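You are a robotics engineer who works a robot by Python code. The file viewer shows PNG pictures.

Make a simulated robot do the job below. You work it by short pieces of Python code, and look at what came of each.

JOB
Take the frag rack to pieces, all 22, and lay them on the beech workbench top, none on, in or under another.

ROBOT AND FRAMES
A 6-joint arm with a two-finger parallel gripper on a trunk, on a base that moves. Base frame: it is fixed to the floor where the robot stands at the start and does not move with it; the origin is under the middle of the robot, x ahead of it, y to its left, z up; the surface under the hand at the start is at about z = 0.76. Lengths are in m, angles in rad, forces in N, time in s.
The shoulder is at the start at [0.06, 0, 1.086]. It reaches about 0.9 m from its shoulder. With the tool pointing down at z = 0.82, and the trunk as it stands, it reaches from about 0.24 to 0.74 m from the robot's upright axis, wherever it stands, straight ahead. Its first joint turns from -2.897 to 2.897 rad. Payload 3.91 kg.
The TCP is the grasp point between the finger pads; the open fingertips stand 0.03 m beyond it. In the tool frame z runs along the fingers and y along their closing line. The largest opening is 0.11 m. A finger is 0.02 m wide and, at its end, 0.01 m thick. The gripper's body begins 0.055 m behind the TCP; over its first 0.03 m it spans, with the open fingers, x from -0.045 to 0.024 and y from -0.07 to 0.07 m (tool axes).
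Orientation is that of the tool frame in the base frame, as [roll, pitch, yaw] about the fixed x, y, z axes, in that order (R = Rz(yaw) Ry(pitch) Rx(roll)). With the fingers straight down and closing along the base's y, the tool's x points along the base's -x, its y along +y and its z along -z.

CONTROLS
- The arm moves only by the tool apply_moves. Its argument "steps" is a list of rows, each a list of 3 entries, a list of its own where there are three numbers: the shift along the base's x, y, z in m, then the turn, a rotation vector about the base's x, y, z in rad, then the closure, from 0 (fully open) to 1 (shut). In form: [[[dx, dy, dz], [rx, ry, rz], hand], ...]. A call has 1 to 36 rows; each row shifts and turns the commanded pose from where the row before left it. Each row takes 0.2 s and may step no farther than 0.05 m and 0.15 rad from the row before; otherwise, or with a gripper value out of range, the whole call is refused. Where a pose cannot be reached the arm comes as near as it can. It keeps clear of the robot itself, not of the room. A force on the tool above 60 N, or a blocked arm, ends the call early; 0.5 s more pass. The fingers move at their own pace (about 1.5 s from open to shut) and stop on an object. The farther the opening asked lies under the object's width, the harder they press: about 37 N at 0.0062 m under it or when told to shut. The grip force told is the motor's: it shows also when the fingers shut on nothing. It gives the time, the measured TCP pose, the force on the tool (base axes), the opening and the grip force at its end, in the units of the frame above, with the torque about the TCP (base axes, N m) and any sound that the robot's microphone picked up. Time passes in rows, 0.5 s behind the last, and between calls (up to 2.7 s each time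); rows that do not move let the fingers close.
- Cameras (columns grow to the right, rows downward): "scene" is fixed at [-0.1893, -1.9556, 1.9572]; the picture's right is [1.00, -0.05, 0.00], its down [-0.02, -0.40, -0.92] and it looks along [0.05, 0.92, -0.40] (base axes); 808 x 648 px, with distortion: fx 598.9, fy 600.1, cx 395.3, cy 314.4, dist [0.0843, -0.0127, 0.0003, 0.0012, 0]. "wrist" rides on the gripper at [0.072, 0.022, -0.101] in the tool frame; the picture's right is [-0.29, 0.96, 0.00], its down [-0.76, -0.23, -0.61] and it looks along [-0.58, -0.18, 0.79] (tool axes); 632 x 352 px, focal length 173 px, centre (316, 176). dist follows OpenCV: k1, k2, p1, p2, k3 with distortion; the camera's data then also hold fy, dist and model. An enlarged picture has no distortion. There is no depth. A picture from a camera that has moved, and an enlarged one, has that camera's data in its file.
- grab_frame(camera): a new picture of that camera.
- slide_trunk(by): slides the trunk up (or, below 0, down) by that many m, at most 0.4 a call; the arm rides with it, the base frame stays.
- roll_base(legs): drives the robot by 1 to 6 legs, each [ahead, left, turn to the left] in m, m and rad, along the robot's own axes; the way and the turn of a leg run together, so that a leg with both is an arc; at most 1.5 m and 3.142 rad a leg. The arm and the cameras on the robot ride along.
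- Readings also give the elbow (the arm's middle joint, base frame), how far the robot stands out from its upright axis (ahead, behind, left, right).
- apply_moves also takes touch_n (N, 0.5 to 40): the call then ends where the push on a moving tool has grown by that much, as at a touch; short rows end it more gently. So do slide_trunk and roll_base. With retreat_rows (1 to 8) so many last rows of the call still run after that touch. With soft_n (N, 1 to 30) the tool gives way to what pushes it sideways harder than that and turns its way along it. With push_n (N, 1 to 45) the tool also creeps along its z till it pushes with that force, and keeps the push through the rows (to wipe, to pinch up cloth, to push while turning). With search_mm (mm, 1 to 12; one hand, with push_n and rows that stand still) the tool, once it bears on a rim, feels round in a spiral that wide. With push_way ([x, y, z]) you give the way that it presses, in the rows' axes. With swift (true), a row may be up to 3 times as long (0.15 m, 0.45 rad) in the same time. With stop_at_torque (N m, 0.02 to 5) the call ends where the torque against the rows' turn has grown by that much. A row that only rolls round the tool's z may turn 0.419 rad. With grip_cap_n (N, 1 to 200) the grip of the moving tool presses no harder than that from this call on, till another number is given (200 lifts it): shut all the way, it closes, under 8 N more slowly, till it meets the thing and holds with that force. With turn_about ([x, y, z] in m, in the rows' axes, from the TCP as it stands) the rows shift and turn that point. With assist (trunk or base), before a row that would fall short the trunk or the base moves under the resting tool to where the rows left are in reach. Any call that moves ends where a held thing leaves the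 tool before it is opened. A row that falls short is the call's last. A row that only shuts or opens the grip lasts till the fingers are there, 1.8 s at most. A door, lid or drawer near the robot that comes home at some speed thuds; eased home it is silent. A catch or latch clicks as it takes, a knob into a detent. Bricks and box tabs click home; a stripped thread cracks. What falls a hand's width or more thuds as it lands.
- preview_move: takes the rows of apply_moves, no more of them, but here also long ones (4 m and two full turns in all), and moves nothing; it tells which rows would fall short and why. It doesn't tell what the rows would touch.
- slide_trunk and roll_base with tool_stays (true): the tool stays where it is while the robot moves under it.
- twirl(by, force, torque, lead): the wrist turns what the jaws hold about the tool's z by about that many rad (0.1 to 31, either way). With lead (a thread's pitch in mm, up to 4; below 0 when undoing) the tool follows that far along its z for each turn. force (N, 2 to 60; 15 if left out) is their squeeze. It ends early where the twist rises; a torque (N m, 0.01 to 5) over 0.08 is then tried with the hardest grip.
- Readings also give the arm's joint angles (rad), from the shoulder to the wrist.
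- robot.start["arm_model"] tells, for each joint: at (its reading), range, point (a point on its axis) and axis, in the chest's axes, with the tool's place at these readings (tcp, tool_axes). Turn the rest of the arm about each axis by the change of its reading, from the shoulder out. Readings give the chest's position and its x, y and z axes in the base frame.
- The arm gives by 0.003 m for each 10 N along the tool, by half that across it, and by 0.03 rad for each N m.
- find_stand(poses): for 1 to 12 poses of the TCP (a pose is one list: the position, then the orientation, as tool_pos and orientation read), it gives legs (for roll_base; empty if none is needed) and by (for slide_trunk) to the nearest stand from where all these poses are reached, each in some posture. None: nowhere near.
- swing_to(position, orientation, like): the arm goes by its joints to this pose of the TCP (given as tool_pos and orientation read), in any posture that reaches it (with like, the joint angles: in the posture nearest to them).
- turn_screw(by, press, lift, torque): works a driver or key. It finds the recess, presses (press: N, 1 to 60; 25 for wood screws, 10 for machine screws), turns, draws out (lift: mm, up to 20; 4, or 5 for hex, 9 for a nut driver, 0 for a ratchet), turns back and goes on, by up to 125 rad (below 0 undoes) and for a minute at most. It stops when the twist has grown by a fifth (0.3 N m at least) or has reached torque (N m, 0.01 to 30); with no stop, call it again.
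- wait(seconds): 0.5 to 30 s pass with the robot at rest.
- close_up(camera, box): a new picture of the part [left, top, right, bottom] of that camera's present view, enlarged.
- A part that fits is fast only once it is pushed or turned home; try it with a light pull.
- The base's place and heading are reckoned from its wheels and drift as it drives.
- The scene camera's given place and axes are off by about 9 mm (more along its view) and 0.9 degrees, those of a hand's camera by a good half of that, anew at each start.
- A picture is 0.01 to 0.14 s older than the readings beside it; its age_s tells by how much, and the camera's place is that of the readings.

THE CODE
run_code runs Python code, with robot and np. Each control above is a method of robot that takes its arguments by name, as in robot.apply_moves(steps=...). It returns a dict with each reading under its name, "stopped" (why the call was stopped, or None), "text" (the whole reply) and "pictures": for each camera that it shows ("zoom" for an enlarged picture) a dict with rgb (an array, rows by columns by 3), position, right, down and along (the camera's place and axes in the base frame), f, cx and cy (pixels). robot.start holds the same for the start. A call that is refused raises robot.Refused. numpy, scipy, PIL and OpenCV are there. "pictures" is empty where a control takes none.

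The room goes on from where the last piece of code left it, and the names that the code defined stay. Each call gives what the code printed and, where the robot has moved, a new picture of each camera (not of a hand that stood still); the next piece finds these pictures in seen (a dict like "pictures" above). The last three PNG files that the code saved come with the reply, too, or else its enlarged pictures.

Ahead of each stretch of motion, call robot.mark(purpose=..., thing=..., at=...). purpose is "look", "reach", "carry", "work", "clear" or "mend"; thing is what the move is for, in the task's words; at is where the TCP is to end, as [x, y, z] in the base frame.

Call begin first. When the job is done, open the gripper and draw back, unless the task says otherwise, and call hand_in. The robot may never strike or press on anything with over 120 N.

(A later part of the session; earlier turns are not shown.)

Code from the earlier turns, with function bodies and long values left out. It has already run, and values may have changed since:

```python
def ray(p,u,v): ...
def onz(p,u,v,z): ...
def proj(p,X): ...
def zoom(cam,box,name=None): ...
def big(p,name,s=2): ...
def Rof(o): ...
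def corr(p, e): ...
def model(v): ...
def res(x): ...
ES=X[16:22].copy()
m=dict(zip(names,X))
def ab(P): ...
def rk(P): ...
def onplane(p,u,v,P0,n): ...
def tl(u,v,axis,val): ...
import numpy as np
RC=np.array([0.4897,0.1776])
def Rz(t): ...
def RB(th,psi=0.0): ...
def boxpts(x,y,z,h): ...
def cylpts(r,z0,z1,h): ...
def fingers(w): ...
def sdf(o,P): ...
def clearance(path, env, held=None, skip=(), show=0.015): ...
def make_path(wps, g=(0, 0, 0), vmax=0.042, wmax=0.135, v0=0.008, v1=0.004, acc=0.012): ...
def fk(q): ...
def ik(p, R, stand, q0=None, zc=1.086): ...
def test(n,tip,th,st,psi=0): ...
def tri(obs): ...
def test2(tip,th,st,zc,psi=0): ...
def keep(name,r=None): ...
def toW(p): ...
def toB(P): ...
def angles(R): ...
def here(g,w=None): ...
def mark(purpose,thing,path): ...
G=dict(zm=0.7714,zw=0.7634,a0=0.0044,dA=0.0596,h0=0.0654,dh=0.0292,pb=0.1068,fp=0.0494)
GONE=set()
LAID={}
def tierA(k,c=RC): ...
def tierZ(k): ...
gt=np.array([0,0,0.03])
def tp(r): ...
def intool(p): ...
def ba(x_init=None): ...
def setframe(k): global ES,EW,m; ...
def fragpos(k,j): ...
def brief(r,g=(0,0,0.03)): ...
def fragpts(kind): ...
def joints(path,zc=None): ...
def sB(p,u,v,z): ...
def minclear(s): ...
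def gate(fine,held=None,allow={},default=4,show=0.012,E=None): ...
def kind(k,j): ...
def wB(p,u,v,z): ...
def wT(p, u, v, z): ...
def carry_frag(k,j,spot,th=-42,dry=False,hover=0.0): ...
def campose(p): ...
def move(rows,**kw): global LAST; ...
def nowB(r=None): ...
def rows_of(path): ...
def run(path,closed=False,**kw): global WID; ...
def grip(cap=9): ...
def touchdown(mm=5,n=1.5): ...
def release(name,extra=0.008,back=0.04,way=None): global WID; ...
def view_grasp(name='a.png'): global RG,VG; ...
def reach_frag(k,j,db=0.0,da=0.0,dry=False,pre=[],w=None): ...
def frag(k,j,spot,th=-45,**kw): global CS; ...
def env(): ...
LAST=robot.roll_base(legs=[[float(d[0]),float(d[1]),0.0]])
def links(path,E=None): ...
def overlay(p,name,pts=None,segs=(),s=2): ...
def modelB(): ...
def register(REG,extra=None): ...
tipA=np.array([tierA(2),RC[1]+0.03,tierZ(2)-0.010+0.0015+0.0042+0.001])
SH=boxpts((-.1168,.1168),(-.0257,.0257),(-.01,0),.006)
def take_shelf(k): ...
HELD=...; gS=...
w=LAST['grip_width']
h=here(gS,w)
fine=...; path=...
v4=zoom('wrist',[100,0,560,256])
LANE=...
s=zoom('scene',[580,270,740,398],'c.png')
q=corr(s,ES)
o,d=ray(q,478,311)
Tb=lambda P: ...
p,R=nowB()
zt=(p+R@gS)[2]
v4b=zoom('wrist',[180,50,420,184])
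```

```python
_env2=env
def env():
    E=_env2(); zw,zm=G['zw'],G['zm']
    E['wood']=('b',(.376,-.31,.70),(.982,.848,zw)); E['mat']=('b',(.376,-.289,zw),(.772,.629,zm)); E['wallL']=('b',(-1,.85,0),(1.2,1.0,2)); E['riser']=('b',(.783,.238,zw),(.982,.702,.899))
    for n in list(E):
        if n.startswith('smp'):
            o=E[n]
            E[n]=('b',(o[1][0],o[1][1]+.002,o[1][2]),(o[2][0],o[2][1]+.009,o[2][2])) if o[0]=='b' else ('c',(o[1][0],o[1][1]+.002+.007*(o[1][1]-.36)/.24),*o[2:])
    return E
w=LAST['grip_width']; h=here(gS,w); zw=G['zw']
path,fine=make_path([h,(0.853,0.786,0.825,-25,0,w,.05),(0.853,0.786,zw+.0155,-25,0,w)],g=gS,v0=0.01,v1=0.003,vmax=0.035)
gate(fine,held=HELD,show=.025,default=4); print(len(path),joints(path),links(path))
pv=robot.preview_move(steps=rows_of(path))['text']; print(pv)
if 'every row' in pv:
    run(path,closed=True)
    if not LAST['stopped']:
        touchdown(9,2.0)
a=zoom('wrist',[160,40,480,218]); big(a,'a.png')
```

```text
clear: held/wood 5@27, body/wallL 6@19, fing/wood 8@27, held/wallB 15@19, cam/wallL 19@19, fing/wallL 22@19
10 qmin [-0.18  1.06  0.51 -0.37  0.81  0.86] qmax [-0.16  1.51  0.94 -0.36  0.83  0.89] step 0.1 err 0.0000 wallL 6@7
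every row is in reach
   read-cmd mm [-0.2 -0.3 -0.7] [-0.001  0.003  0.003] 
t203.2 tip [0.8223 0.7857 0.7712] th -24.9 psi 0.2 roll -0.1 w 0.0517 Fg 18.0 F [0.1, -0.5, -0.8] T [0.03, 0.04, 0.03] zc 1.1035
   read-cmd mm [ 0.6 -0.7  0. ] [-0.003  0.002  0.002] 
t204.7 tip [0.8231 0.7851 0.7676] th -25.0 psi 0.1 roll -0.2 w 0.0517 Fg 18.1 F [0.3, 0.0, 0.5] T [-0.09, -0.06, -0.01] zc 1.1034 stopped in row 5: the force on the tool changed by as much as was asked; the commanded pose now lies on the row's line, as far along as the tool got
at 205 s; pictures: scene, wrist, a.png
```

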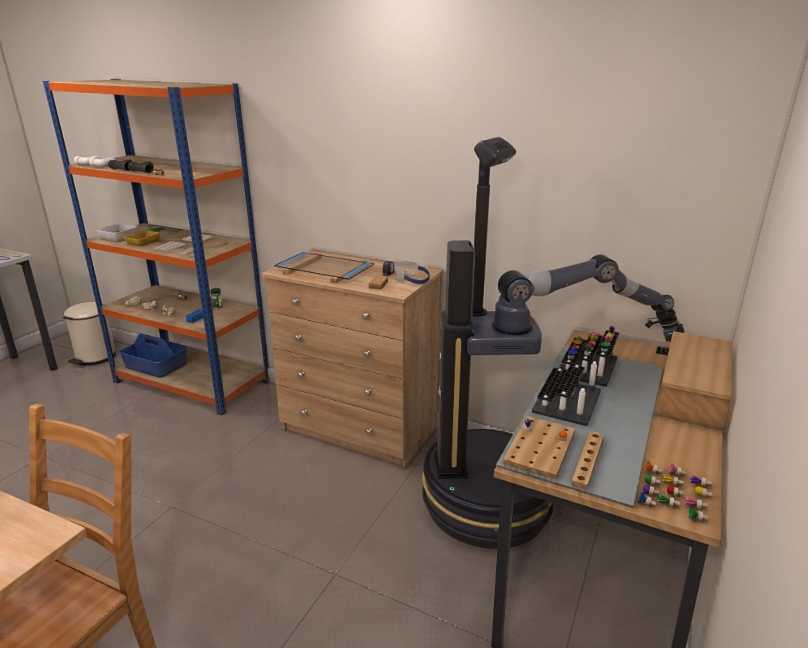

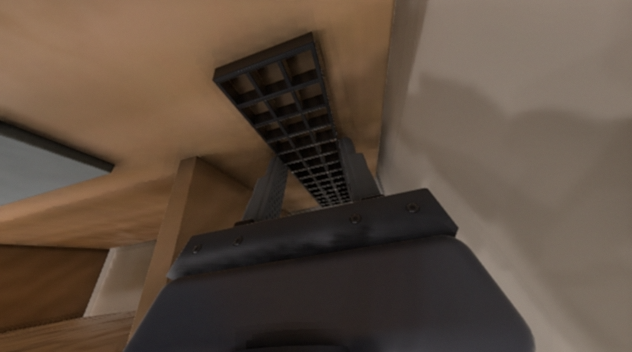

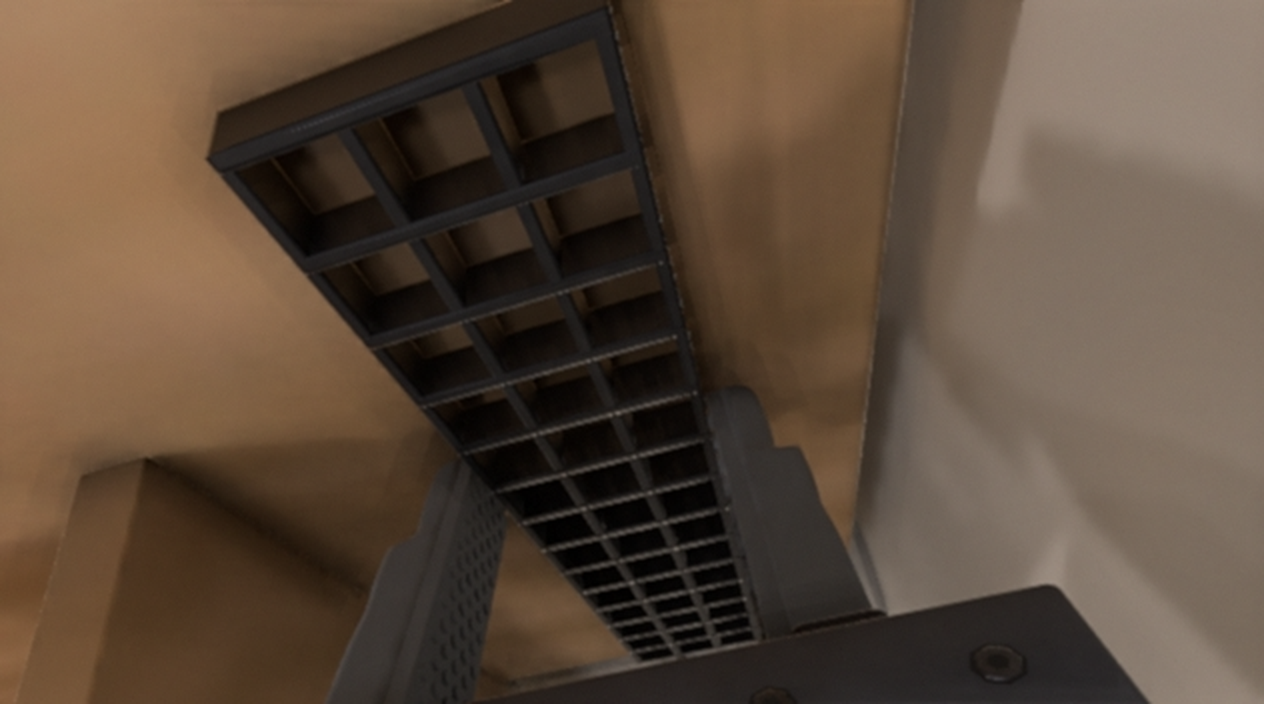

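```python
print('panel corner',wB(a,147/2,457/2,.761),'edge',wB(a,912/2,0,.761))
release('top shelf',extra=0.012,back=0.05)
LAID['LS2']=('b',(.736,.759,zw),(.97,.812,zw+.011))
vA=zoom('wrist',[160,20,480,198],'a.png')
def reach_shelf(k,via):
    tip=np.array([tierA(k),RC[1],tierZ(k)-0.010+0.0025+0.001])
    path,fine=make_path([here(gt)]+via+[(tip[0],tip[1]+.03,0.975,0,-85,.066,.08),(tip[0],tip[1],tip[2]+.04,0,-90,.066,.03),(*tip,0,-90,0.066)],g=gt,v1=0.003)
    gate(fine,show=.025,default=4); print(len(path),joints(path),links(path))
    mark('reach',['lowest','middle','top'][k]+' shelf',path); run(path)
reach_shelf(1,[(0.73,0.765,0.94,-20,0,.066,.06),(0.64,0.56,0.985,-10,-28,.066,.1)])
b=zoom('wrist',[160,20,480,198],'b.png'); s=zoom('scene',[522,335,632,423],'c.png')
```

```text
panel corner [0.7904 0.6943 0.761 ] edge [0.7518 0.8474 0.761 ]
   read-cmd mm [ 0.3  0.3 -0.8] [ 0.005 -0.002  0.002] 
t206.6 tip [0.8019 0.7862 0.8121] th -24.9 psi 0.2 roll 0.3 w 0.0639 Fg 0.0 F [-0.7, 0.5, -0.3] T [-0.03, 0.02, -0.04] zc 1.1034
  clear: body/wallL 7@0, fing/S1 7@78, fing/wallL 16@0, cam/wallL 20@0, fing/S0 23@81
28 qmin [-0.2   0.34  0.68 -0.38  0.52  0.89] qmax [1.14 1.37 1.95 0.   0.89 1.11] step 0.13 err 0.0000 wallL 6@0
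   read-cmd mm [-1.6 -1.6  0.1] [-0.001 -0.006  0.004] 
t213.1 tip [0.4928 0.176  0.8585] th 0.1 psi -89.8 roll 0.3 w 0.0658 Fg 0.1 F [0.2, -0.8, 0.0] T [0.02, -0.02, -0.03] zc 1.103
at 213 s; pictures: scene, wrist, a.png, b.png, c.png
```

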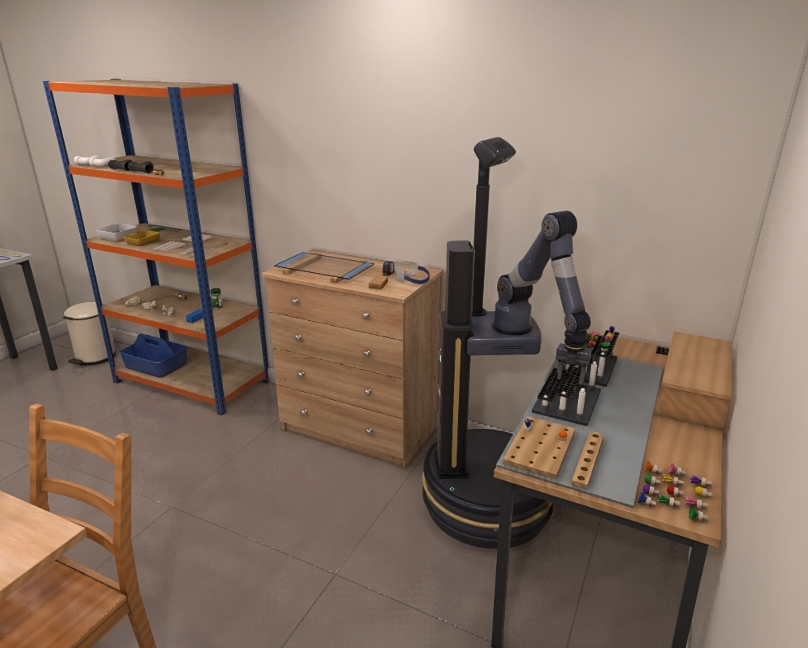

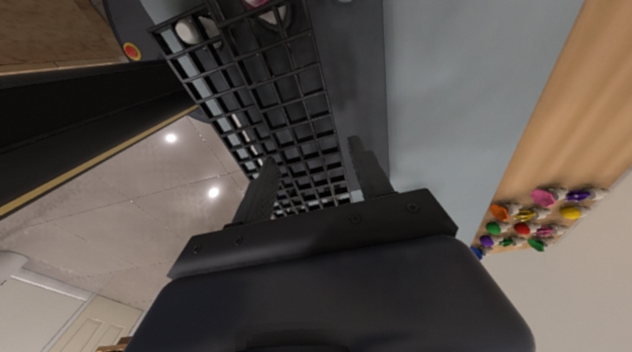

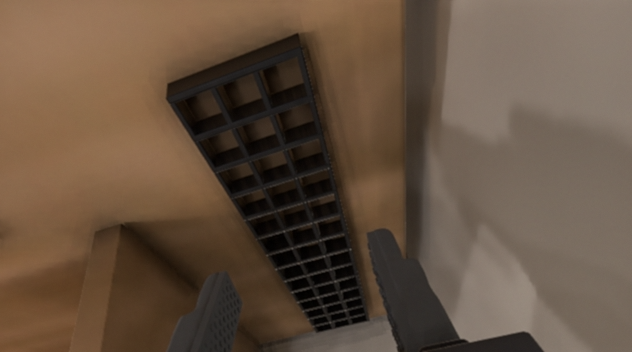

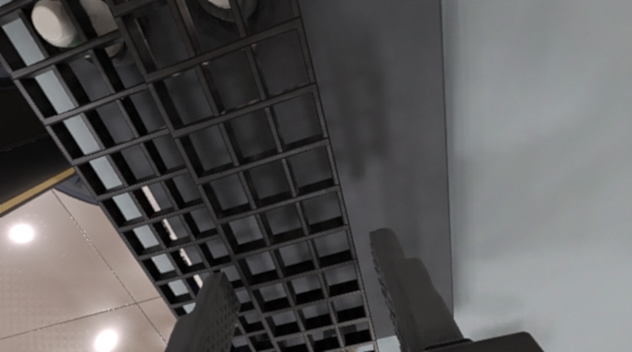

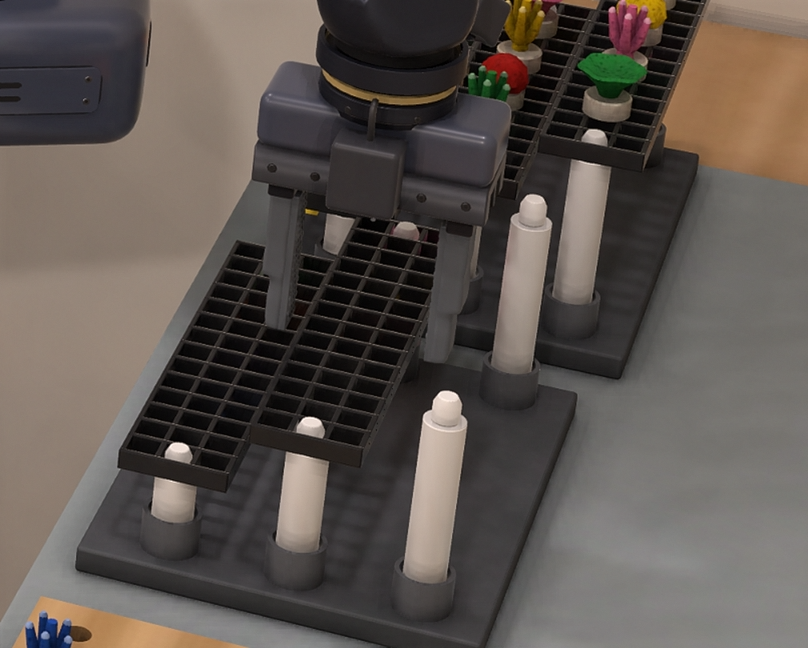

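```python
def lift_shelf(k,dest):
    global gS,HELD
    w=grip(20)
    if not 0.046<w<0.054: return False
    gS,HELD=take_shelf(k); print(gS)
    h=here(gS,w); path,fine=make_path([h,(h[0],h[1],h[2]+0.024,h[3],h[4],w)],g=gS,vmax=0.008,v0=0.003,v1=0.008,acc=0.004)
    robot.mark(purpose='carry',thing=['lowest','middle','top'][k]+' shelf',at=[float(v) for v in toW([dest[0],dest[1],0.793])])
    run(path,closed=True); return True
lift_shelf(1,(0.503,0.786))
s=zoom('scene',[522,335,632,423],'c.png')
```

```text
read-cmd mm [-0.4  1.3 -0.9] [ 0.    -0.003  0.001] 
t214.2 tip [0.4936 0.1786 0.8575] th 0.1 psi -89.9 roll 0.2 w 0.0519 Fg 17.0 F [-0.9, -0.3, 0.6] T [-0.02, -0.01, 0.02] zc 1.103 mean force: [0.35, 0.09, -0.12]
[0.0001 0.     0.0223]
   read-cmd mm [-0.9  1.9 -0.8] [-0.001 -0.004  0.001] 
t215.4 tip [0.493  0.1795 0.8814] th 0.1 psi -89.9 roll 0.2 w 0.0523 Fg 17.9 F [0.9, 0.2, -0.2] T [0.01, 0.04, 0.04] zc 1.1029
at 215 s; pictures: scene, wrist, c.png
```

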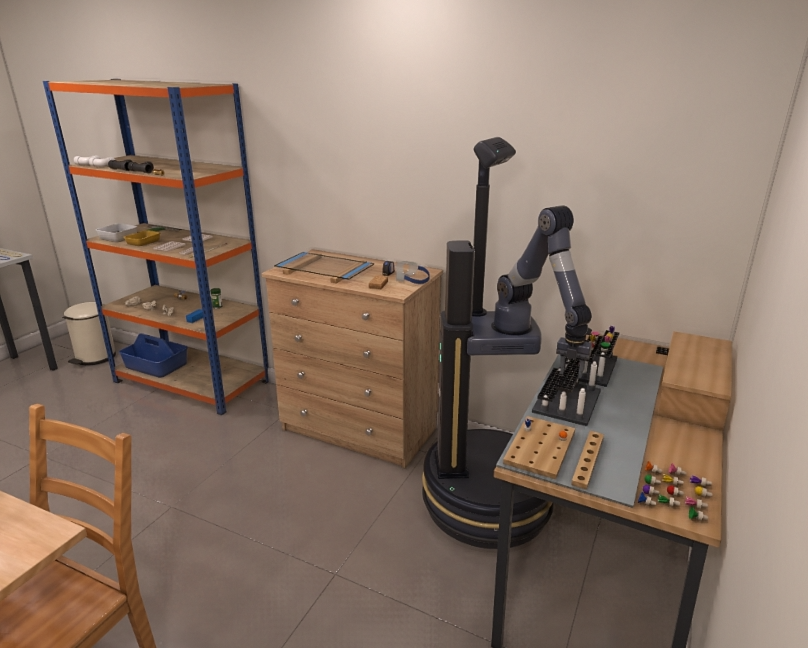

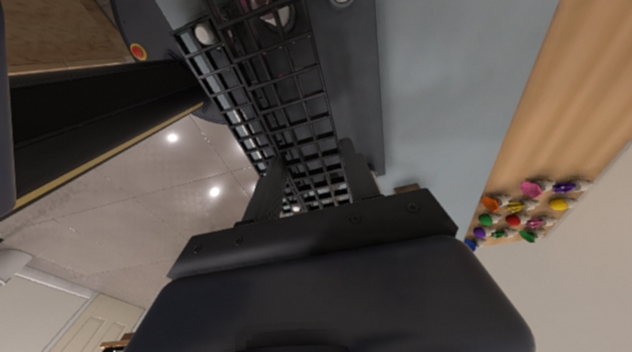

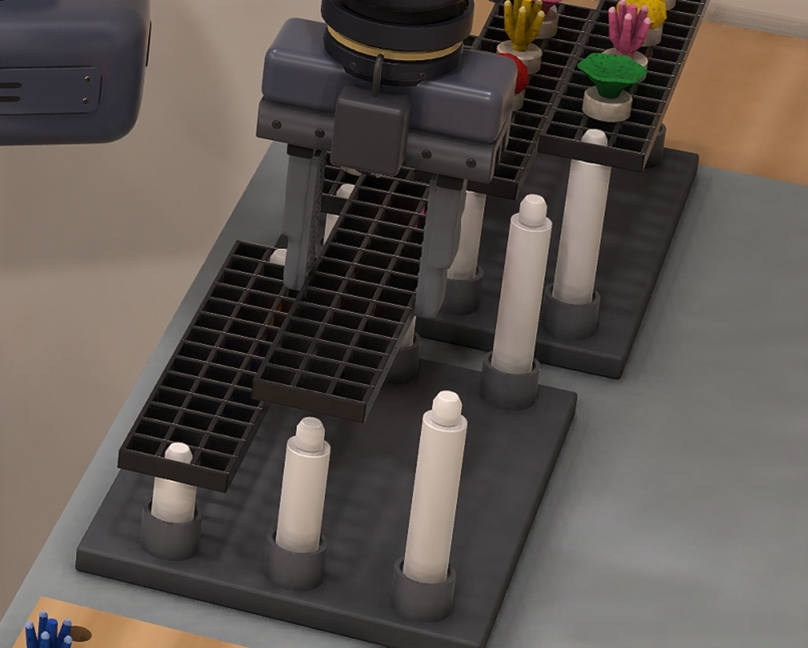

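```python
def carry_shelf(dest):
    w=LAST['grip_width']; h=here(gS,w); zw=G['zw']
    path,fine=make_path([h,(h[0]+.006,h[1]+.01,0.98,0,-88,w,.05),(0.52,0.50,0.985,0,-35,w,.1),(dest[0],dest[1]-.008,0.975,0,0,w,.06),(dest[0],dest[1],0.82,0,0,w,.04),(dest[0],dest[1],zw+.016,0,0,w)],g=gS,v0=0.01,v1=0.003)
    gate(fine,held=HELD,show=.03,default=4); print(len(path),joints(path),links(path))
    pv=robot.preview_move(steps=rows_of(path)[:36])['text']; print(pv)
    if 'every row' not in pv: return False
    run(path,closed=True)
    if LAST['stopped']: return False
    return touchdown(9,2.0)
ok=carry_shelf((0.503,0.786))
a=zoom('wrist',[100,0,500,222]); overlay(a,'a.png',segs=[((.376,.6,.76),(.376,.848,.76)),((.376,.848,.76),(.98,.848,.76)),((.376,.629,.769),(.771,.629,.769))]+[((aa,.607,tierZ(k)),(aa+.052,.607,tierZ(k))) for k,aa in enumerate((.424,.484,.544))])
s=zoom('scene',[550,290,690,402],'c.png')
```

```text
clear: held/wood 6@84, body/wallL 6@77, fing/wood 8@84, held/P1rpeg 12@0, held/P1lpeg 12@0, cam/wallL 19@77, fing/wallL 22@77, held/P2r 24@2, held/P2l 24@1, held/P1r 25@0, held/P1l 25@0, held/P2rpeg 26@4, held/P2lpeg 27@3
29 qmin [-0.44  0.29  1.35 -0.    0.58  0.93] qmax [1.13 1.13 2.02 0.   1.   1.01] step 0.14 err 0.0000 wallL 6@26
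every row is in reach
   read-cmd mm [-0.8 -0.   1.2] [-0.004  0.001 -0.004] 
t221.8 tip [0.5023 0.7858 0.7695] th -0.1 psi -0.2 roll -0.3 w 0.0523 Fg 18.5 F [-0.1, -0.9, -0.7] T [0.01, -0.02, 0.0] zc 1.1041
   read-cmd mm [ 0.5 -0.9  0. ] [-0.002  0.003 -0.003] 
t223.4 tip [0.5034 0.785  0.7627] th 0.1 psi -0.2 roll -0.3 w 0.0523 Fg 18.3 F [-0.7, 0.0, 0.6] T [0.0, 0.05, -0.03] zc 1.104 stopped in row 5: the force on the tool changed by as much as was asked; the commanded pose now lies on the row's line, as far along as the tool got
at 223 s; pictures: scene, wrist, a.png, c.png
```

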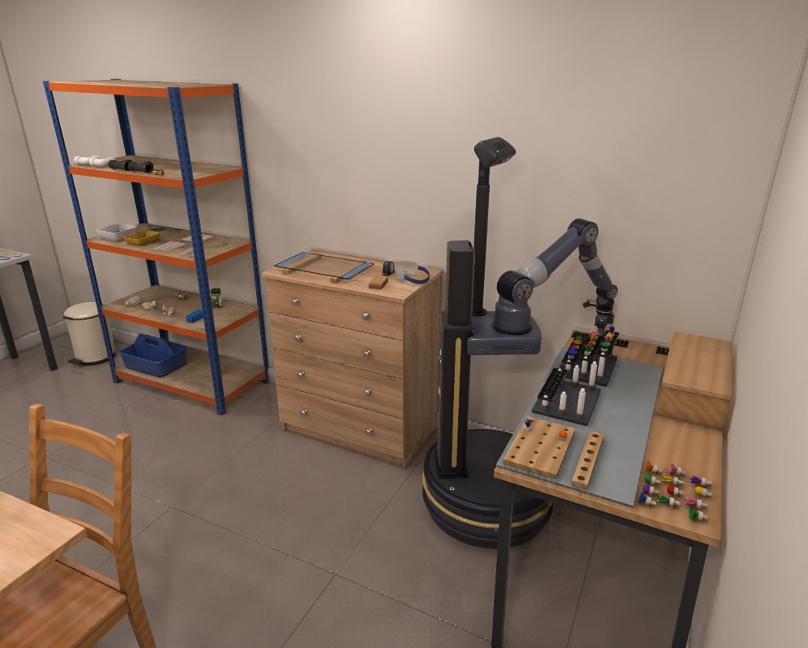

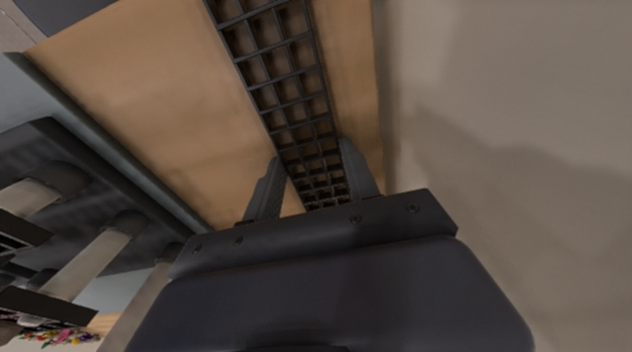

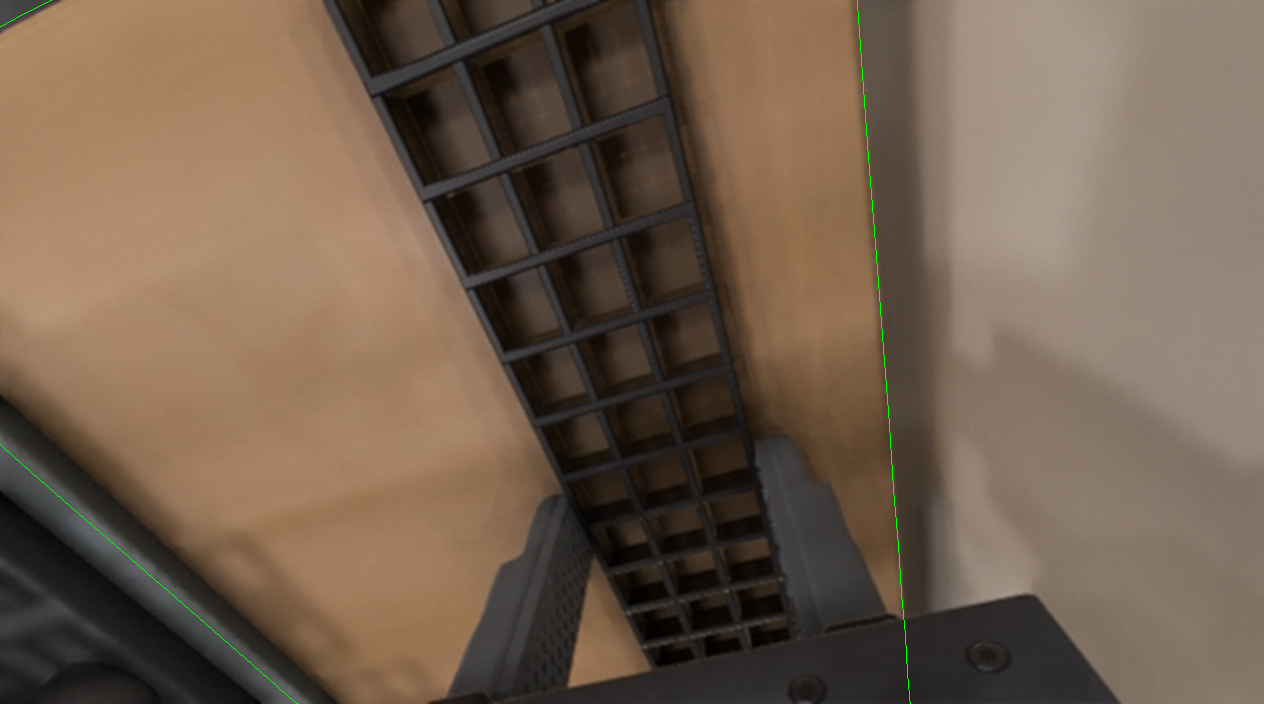

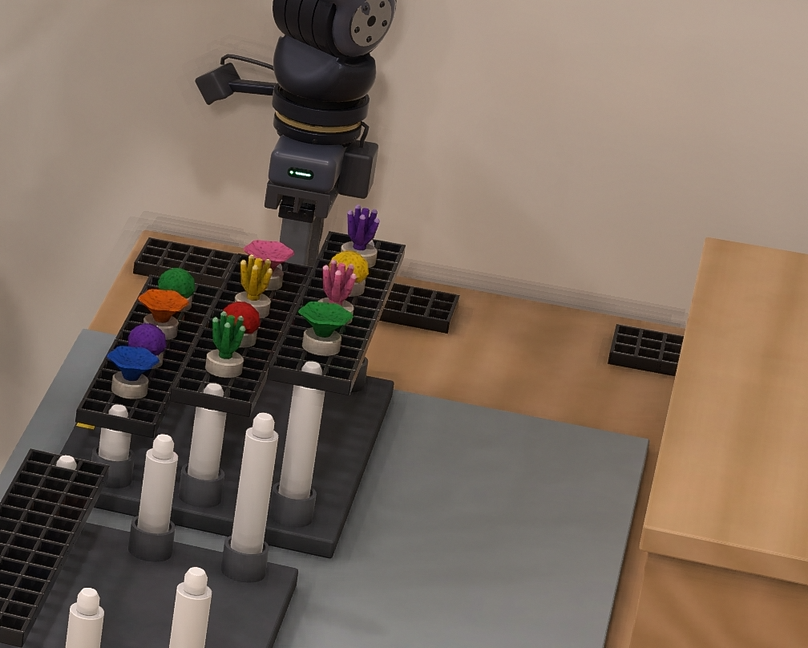

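```python
v5=zoom('wrist',[0,40,300,352]); 
segs=[((.376,.629,.769),(.771,.629,.769)),((.41,.613,.781),(.60,.613,.781))]+[((aa,.605,tierZ(k)),(aa+.052,.605,tierZ(k))) for k,aa in enumerate((.424,.484,.544))]
overlay(v5,'a.png',segs=segs)
release('middle shelf',extra=0.012,back=0.05)
LAID['LS1']=('b',(.386,.759,zw),(.62,.812,zw+.011))
reach_shelf(0,[(0.503,0.775,0.965,0,0,.066,.06),(0.51,0.52,0.98,0,-32,.066,.1)])
b=zoom('wrist',[160,20,480,198],'b.png'); s=zoom('scene',[522,335,632,423],'c.png')
```

```text
read-cmd mm [0.6 0.1 0.7] [-0.004  0.003 -0.002] 
t225.3 tip [0.5036 0.7858 0.8134] th 0.1 psi -0.2 roll -0.3 w 0.0636 Fg 0.1 F [-1.0, -0.4, 0.3] T [-0.01, 0.02, -0.01] zc 1.104
  clear: body/wallL 6@0, fing/S0 7@81, fing/wallL 16@0, cam/wallL 19@0
29 qmin [-0.43  0.19  1.39  0.    0.33  0.82] qmax [1.25 1.02 2.15 0.   0.96 1.01] step 0.15 err 0.0000 wallL 6@0
   read-cmd mm [ 1.3 -1.2  1.4] [-0.    -0.004  0.005] 
t232.0 tip [0.4359 0.1765 0.8305] th 0.1 psi -89.7 roll 0.2 w 0.0649 Fg 0.0 F [0.3, 0.2, 0.7] T [0.0, -0.02, 0.0] zc 1.1025
at 232 s; pictures: scene, wrist, a.png, b.png, c.png
```

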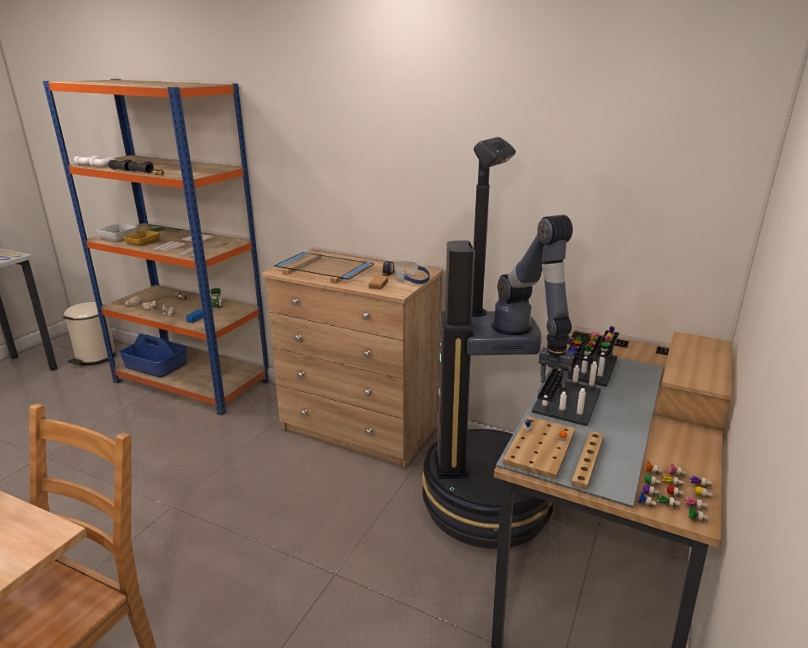

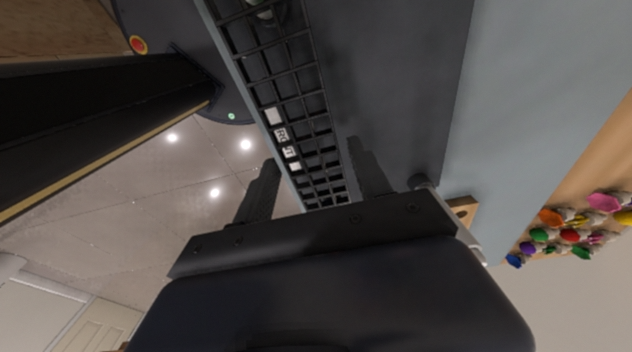

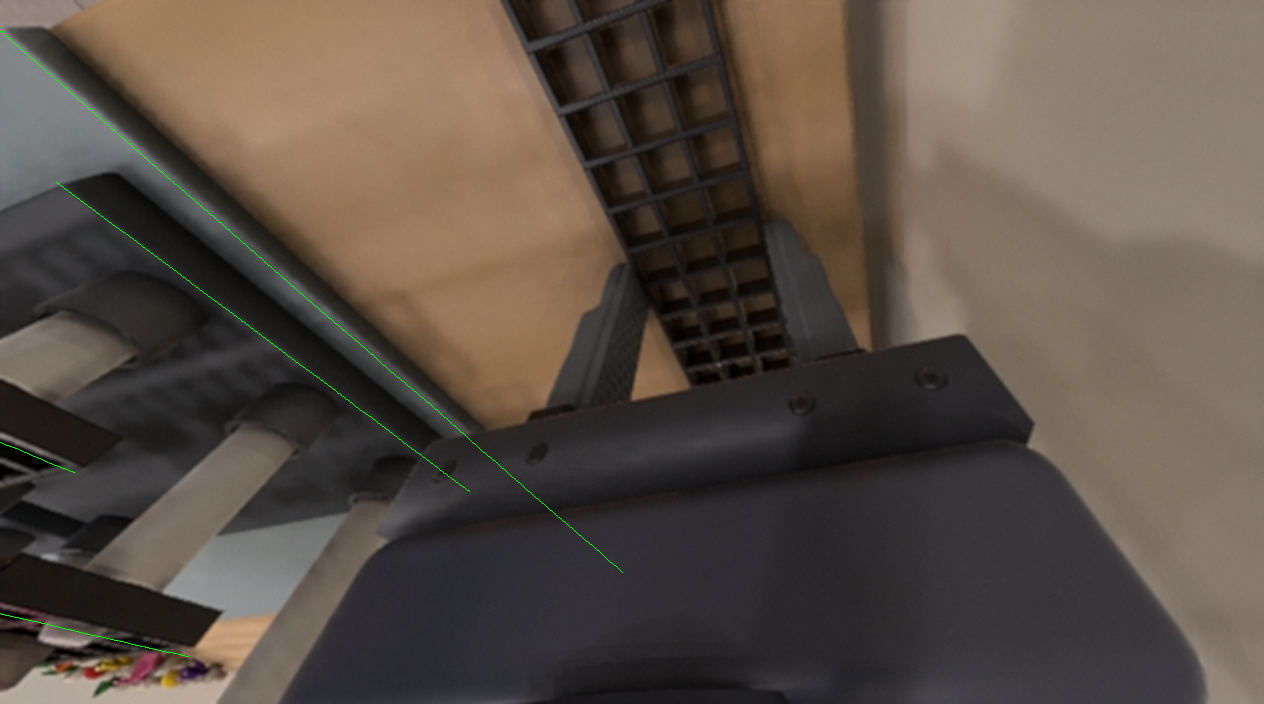

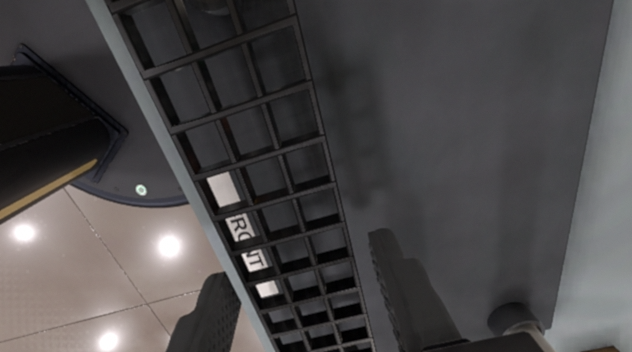

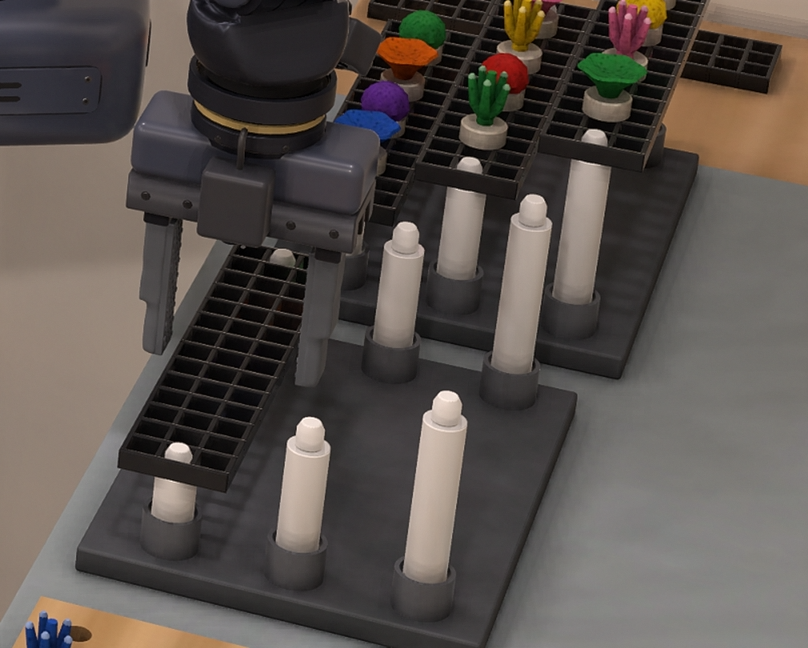

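```python
lift_shelf(0,(0.503,0.711))
s=zoom('scene',[522,335,632,423],'c.png')
```

```text
read-cmd mm [ 1.7 -0.3  1.2] [-0.    -0.002 -0.003] 
t233.0 tip [0.4366 0.177  0.8307] th 0.1 psi -90.1 roll 0.1 w 0.0517 Fg 17.8 F [0.5, 0.0, 0.3] T [-0.02, -0.01, -0.01] zc 1.1025 mean force: [-0.03, 0.16, 0.36]
[0.0004 0.     0.0231]
   read-cmd mm [-0.8  0.4 -0.7] [-0.001 -0.002 -0.002] 
t234.1 tip [0.4346 0.1777 0.8531] th 0.1 psi -90.1 roll 0.1 w 0.052 Fg 17.0 F [0.1, -0.9, 0.1] T [0.03, -0.03, 0.0] zc 1.1025
at 234 s; pictures: scene, wrist, c.png
```

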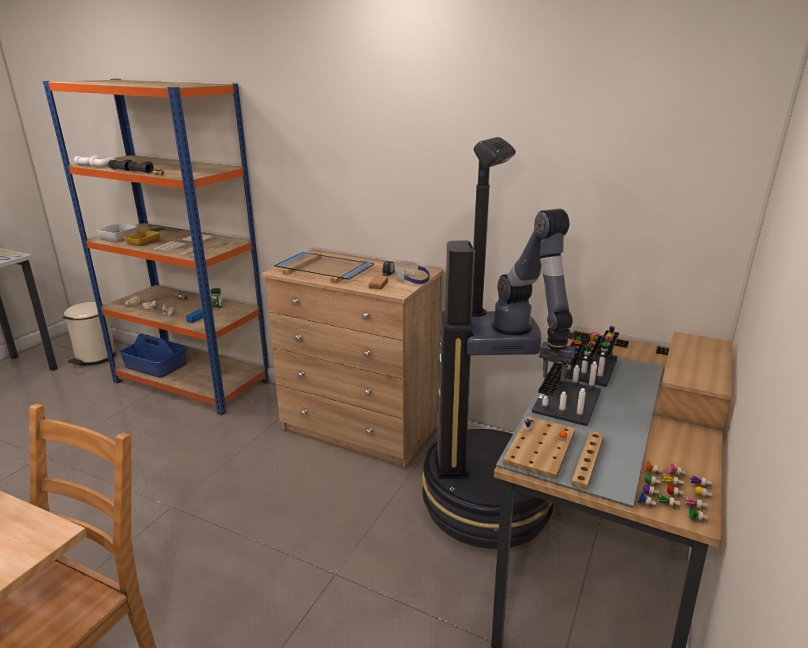

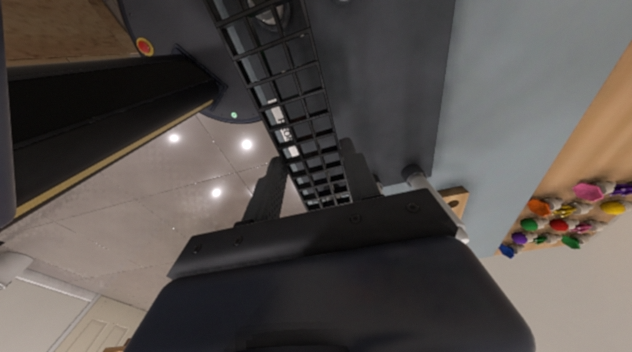

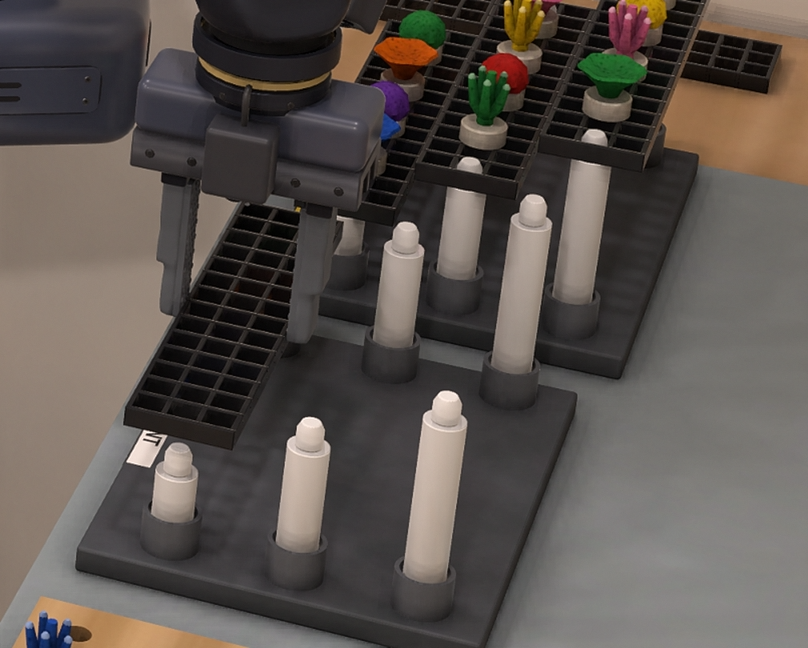

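```python
st=toB(np.r_[LAST['chest position'][:2],0]); print(st)
LAID['self']=('c',(st[0],st[1]),.205,.85,.935); LAID['self2']=('c',(st[0]+.052,st[1]+.03),.09,.9,1.18)
ok=carry_shelf((0.503,0.711)); print(ok)
a=zoom('wrist',[100,0,500,222],'a.png')
if ok:
    release('lowest shelf',extra=0.008,back=0.05)
    LAID['LS0']=('b',(.386,.685,zw),(.62,.737,zw+.011))
b=zoom('wrist',[100,0,500,222],'b.png')
```

```text
[0.1566 0.3547 0.    ]
  clear: held/wood 6@84, fing/wood 9@84, held/P0rpeg 12@0, held/P0lpeg 12@0, fing/LS1 12@83, held/LS1 22@81, held/P1r 23@2, held/P1l 23@1, held/P0r 25@0, held/P0l 25@0, held/P1rpeg 25@4, held/P1lpeg 26@3
29 qmin [-0.33  0.22  1.58 -0.    0.41  0.83] qmax [1.25 1.05 2.11 0.   0.92 0.98] step 0.15 err 0.0000 self2 -135@0
every row is in reach
   read-cmd mm [ 0.7 -1.5 -1.5] [-0.007 -0.001 -0.004] 
t240.6 tip [0.5042 0.7094 0.7676] th -0.2 psi -0.2 roll -0.3 w 0.052 Fg 17.9 F [0.5, 0.9, -0.5] T [-0.01, 0.04, -0.01] zc 1.1027
   read-cmd mm [-0.1 -0.9  0. ] [-0.002 -0.    -0.002] 
t242.0 tip [0.5035 0.7097 0.7648] th -0.1 psi -0.2 roll -0.1 w 0.052 Fg 17.4 F [1.0, -1.5, -1.0] T [0.01, 0.01, -0.03] zc 1.1026 stopped in row 4: the force on the tool changed by as much as was asked; the commanded pose now lies on the row's line, as far along as the tool got
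True
   read-cmd mm [-1.4 -0.7 -0.9] [-0.003  0.001 -0.001] 
t243.8 tip [0.5021 0.7097 0.8139] th -0.1 psi -0.2 roll -0.2 w 0.06 Fg 0.2 F [0.1, 0.0, -0.2] T [0.0, -0.02, -0.02] zc 1.1026
at 244 s; pictures: scene, wrist, a.png, b.png
```

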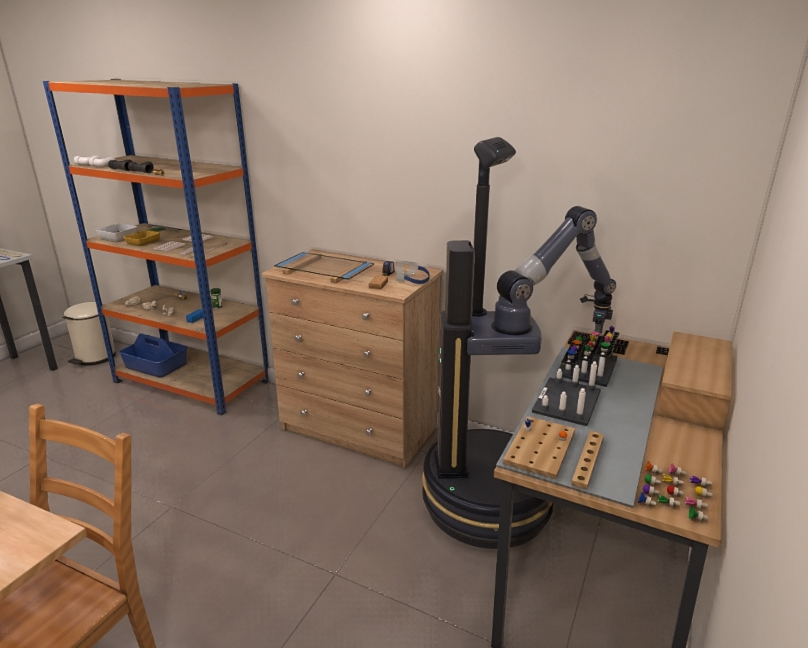

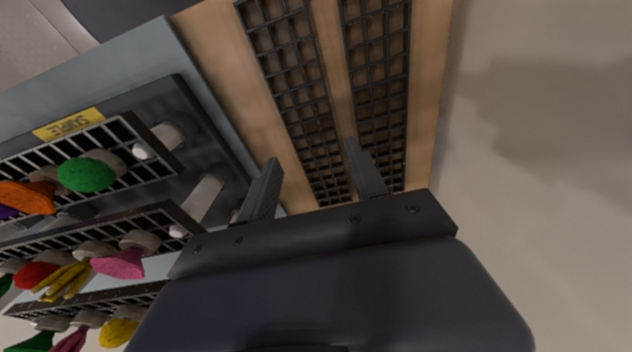

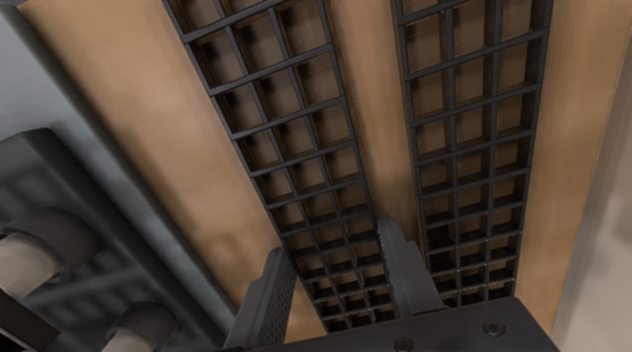

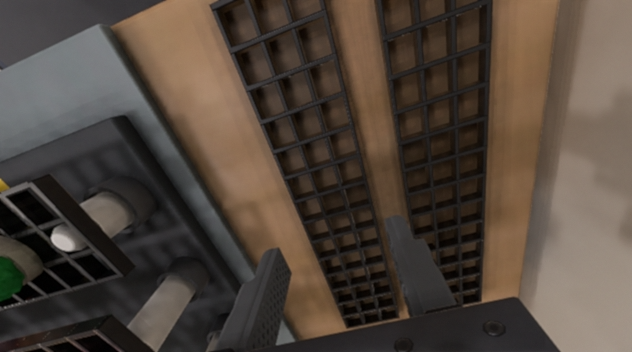

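```python
del LAID['self2']
PZ0=G['zm']+0.012
def postlen(k): return tierZ(k)+0.0023-PZ0
def postpos(k,sd): return np.array([tierA(k),RC[1]+(1 if sd=='l' else -1)*G['pb'],PZ0])
PN={2:'tall post',1:'middle post',0:'short post'}
def reach_post(k,sd,hg,via,dry=False):
    P=postpos(k,sd); tip=P+[-.0015,0,hg]; up=np.array([np.sin(np.radians(50)),0,np.cos(np.radians(50))]); w=0.036
    path,fine=make_path([here(gt)]+[(*v[:5],w,v[5]) for v in via]+[(*(tip+up*.06),50,0,w,.05),(*tip,50,0,w)],g=gt,v1=0.003)
    gate(fine,show=.025,default=4,allow={'fing/L':2,'fing/K':3}); print(len(path),joints(path),links(path))
    if dry: return
    mark('reach',PN[k],path); run(path)
reach_post(2,'l',postlen(2)-0.030,[(0.52,0.705,0.965,0,0,.07),(0.61,0.42,0.975,30,0,.08)])
a=zoom('wrist',[200,70,440,204],'a.png'); s=zoom('scene',[540,320,680,432],'c.png')
```

```text
clear: fing/P2l 8@65, fing/P2lpeg 11@65
23 qmin [-0.33  0.61  1.08 -0.14  0.6  -0.14] qmax [0.69 1.15 1.62 0.11 1.77 0.84] step 0.11 err 0.0000 
   read-cmd mm [0.6 0.2 1.1] [ 0.    -0.004 -0.   ] 
t249.3 tip [0.5531 0.2857 0.8674] th 49.8 psi -0.0 roll 0.1 w 0.0368 Fg 0.1 F [0.4, 0.6, -0.8] T [-0.02, 0.0, -0.02] zc 1.1036
at 249 s; pictures: scene, wrist, a.png, c.png
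```

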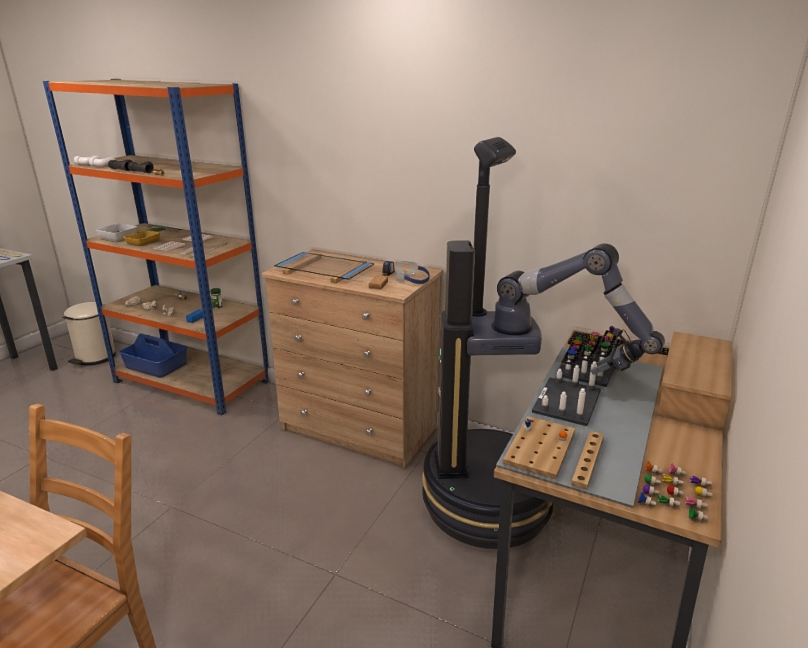

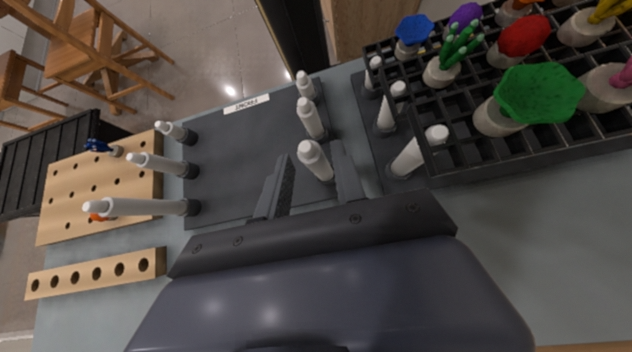

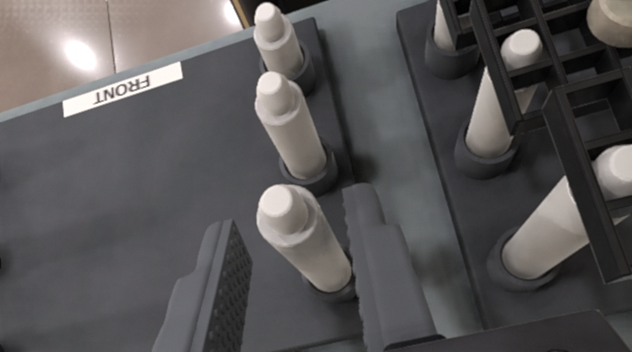

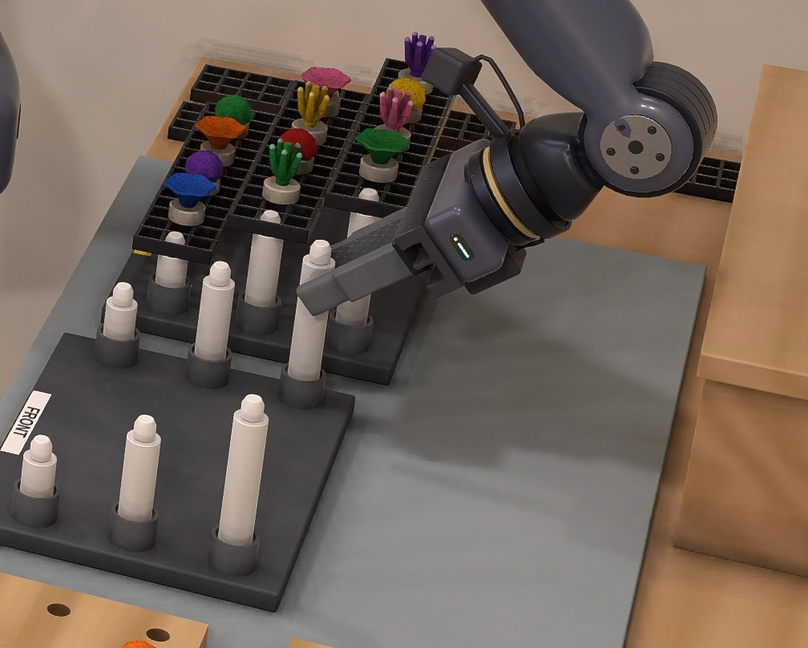

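```python
print(wB(a,277,201,tierZ(2)+.003),wB(a,272,86,tierZ(1)+.003),wB(a,267,12,tierZ(0)+.003),postpos(2,'l'))
def postpts(k):
    L=postlen(k); return np.vstack([cylpts(.0105,0,L-.012,.005),cylpts(.007,L-.012,L,.005)])
def lift_post(k,sd,dest,guard=False):
    global gP,HELD
    w=grip(20)
    if not 0.017<w<0.024: return False
    p,R=nowB(); gP=R.T@(postpos(k,sd)-p); gP[1]=0; HELD=postpts(k)@RB(50)+gP; GONE.add(f'P{k}{sd}')
    if guard:
        h=here(gP,w); path,fine=make_path([h,(h[0],h[1],h[2]+0.034,h[3],h[4],w)],g=gP,vmax=0.008,v0=0.003,v1=0.008,acc=0.004)
        robot.mark(purpose='carry',thing=PN[k],at=[float(v) for v in toW([dest[0],dest[1],0.793])])
        run(path,closed=True,touch_n=6)
    return True
lift_post(2,'l',(0.752,0.73),guard=True)
s=zoom('scene',[565,345,635,401],'c.png')
```

```text
[0.5551 0.2878 0.8971] [0.4969 0.2885 0.8679] [0.4359 0.2887 0.8386] [0.554  0.2854 0.782 ]
   read-cmd mm [0.2 0.2 0.5] [ 0.004  0.003 -0.   ] 
t250.5 tip [0.5528 0.2857 0.8673] th 50.2 psi -0.0 roll 0.1 w 0.019 Fg 17.8 F [0.4, 0.4, 2.4] T [0.07, -0.05, 0.0] zc 1.1036 mean force: [0.01, 0.07, 0.29]
   read-cmd mm [-0.2  1.1  0.5] [ 0.003 -0.     0.001] 
t252.3 tip [0.5524 0.2867 0.9013] th 50.1 psi 0.0 roll 0.1 w 0.0189 Fg 17.9 F [0.2, 0.0, -0.2] T [-0.04, -0.01, 0.01] zc 1.1035
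at 252 s; pictures: scene, wrist, c.png
```

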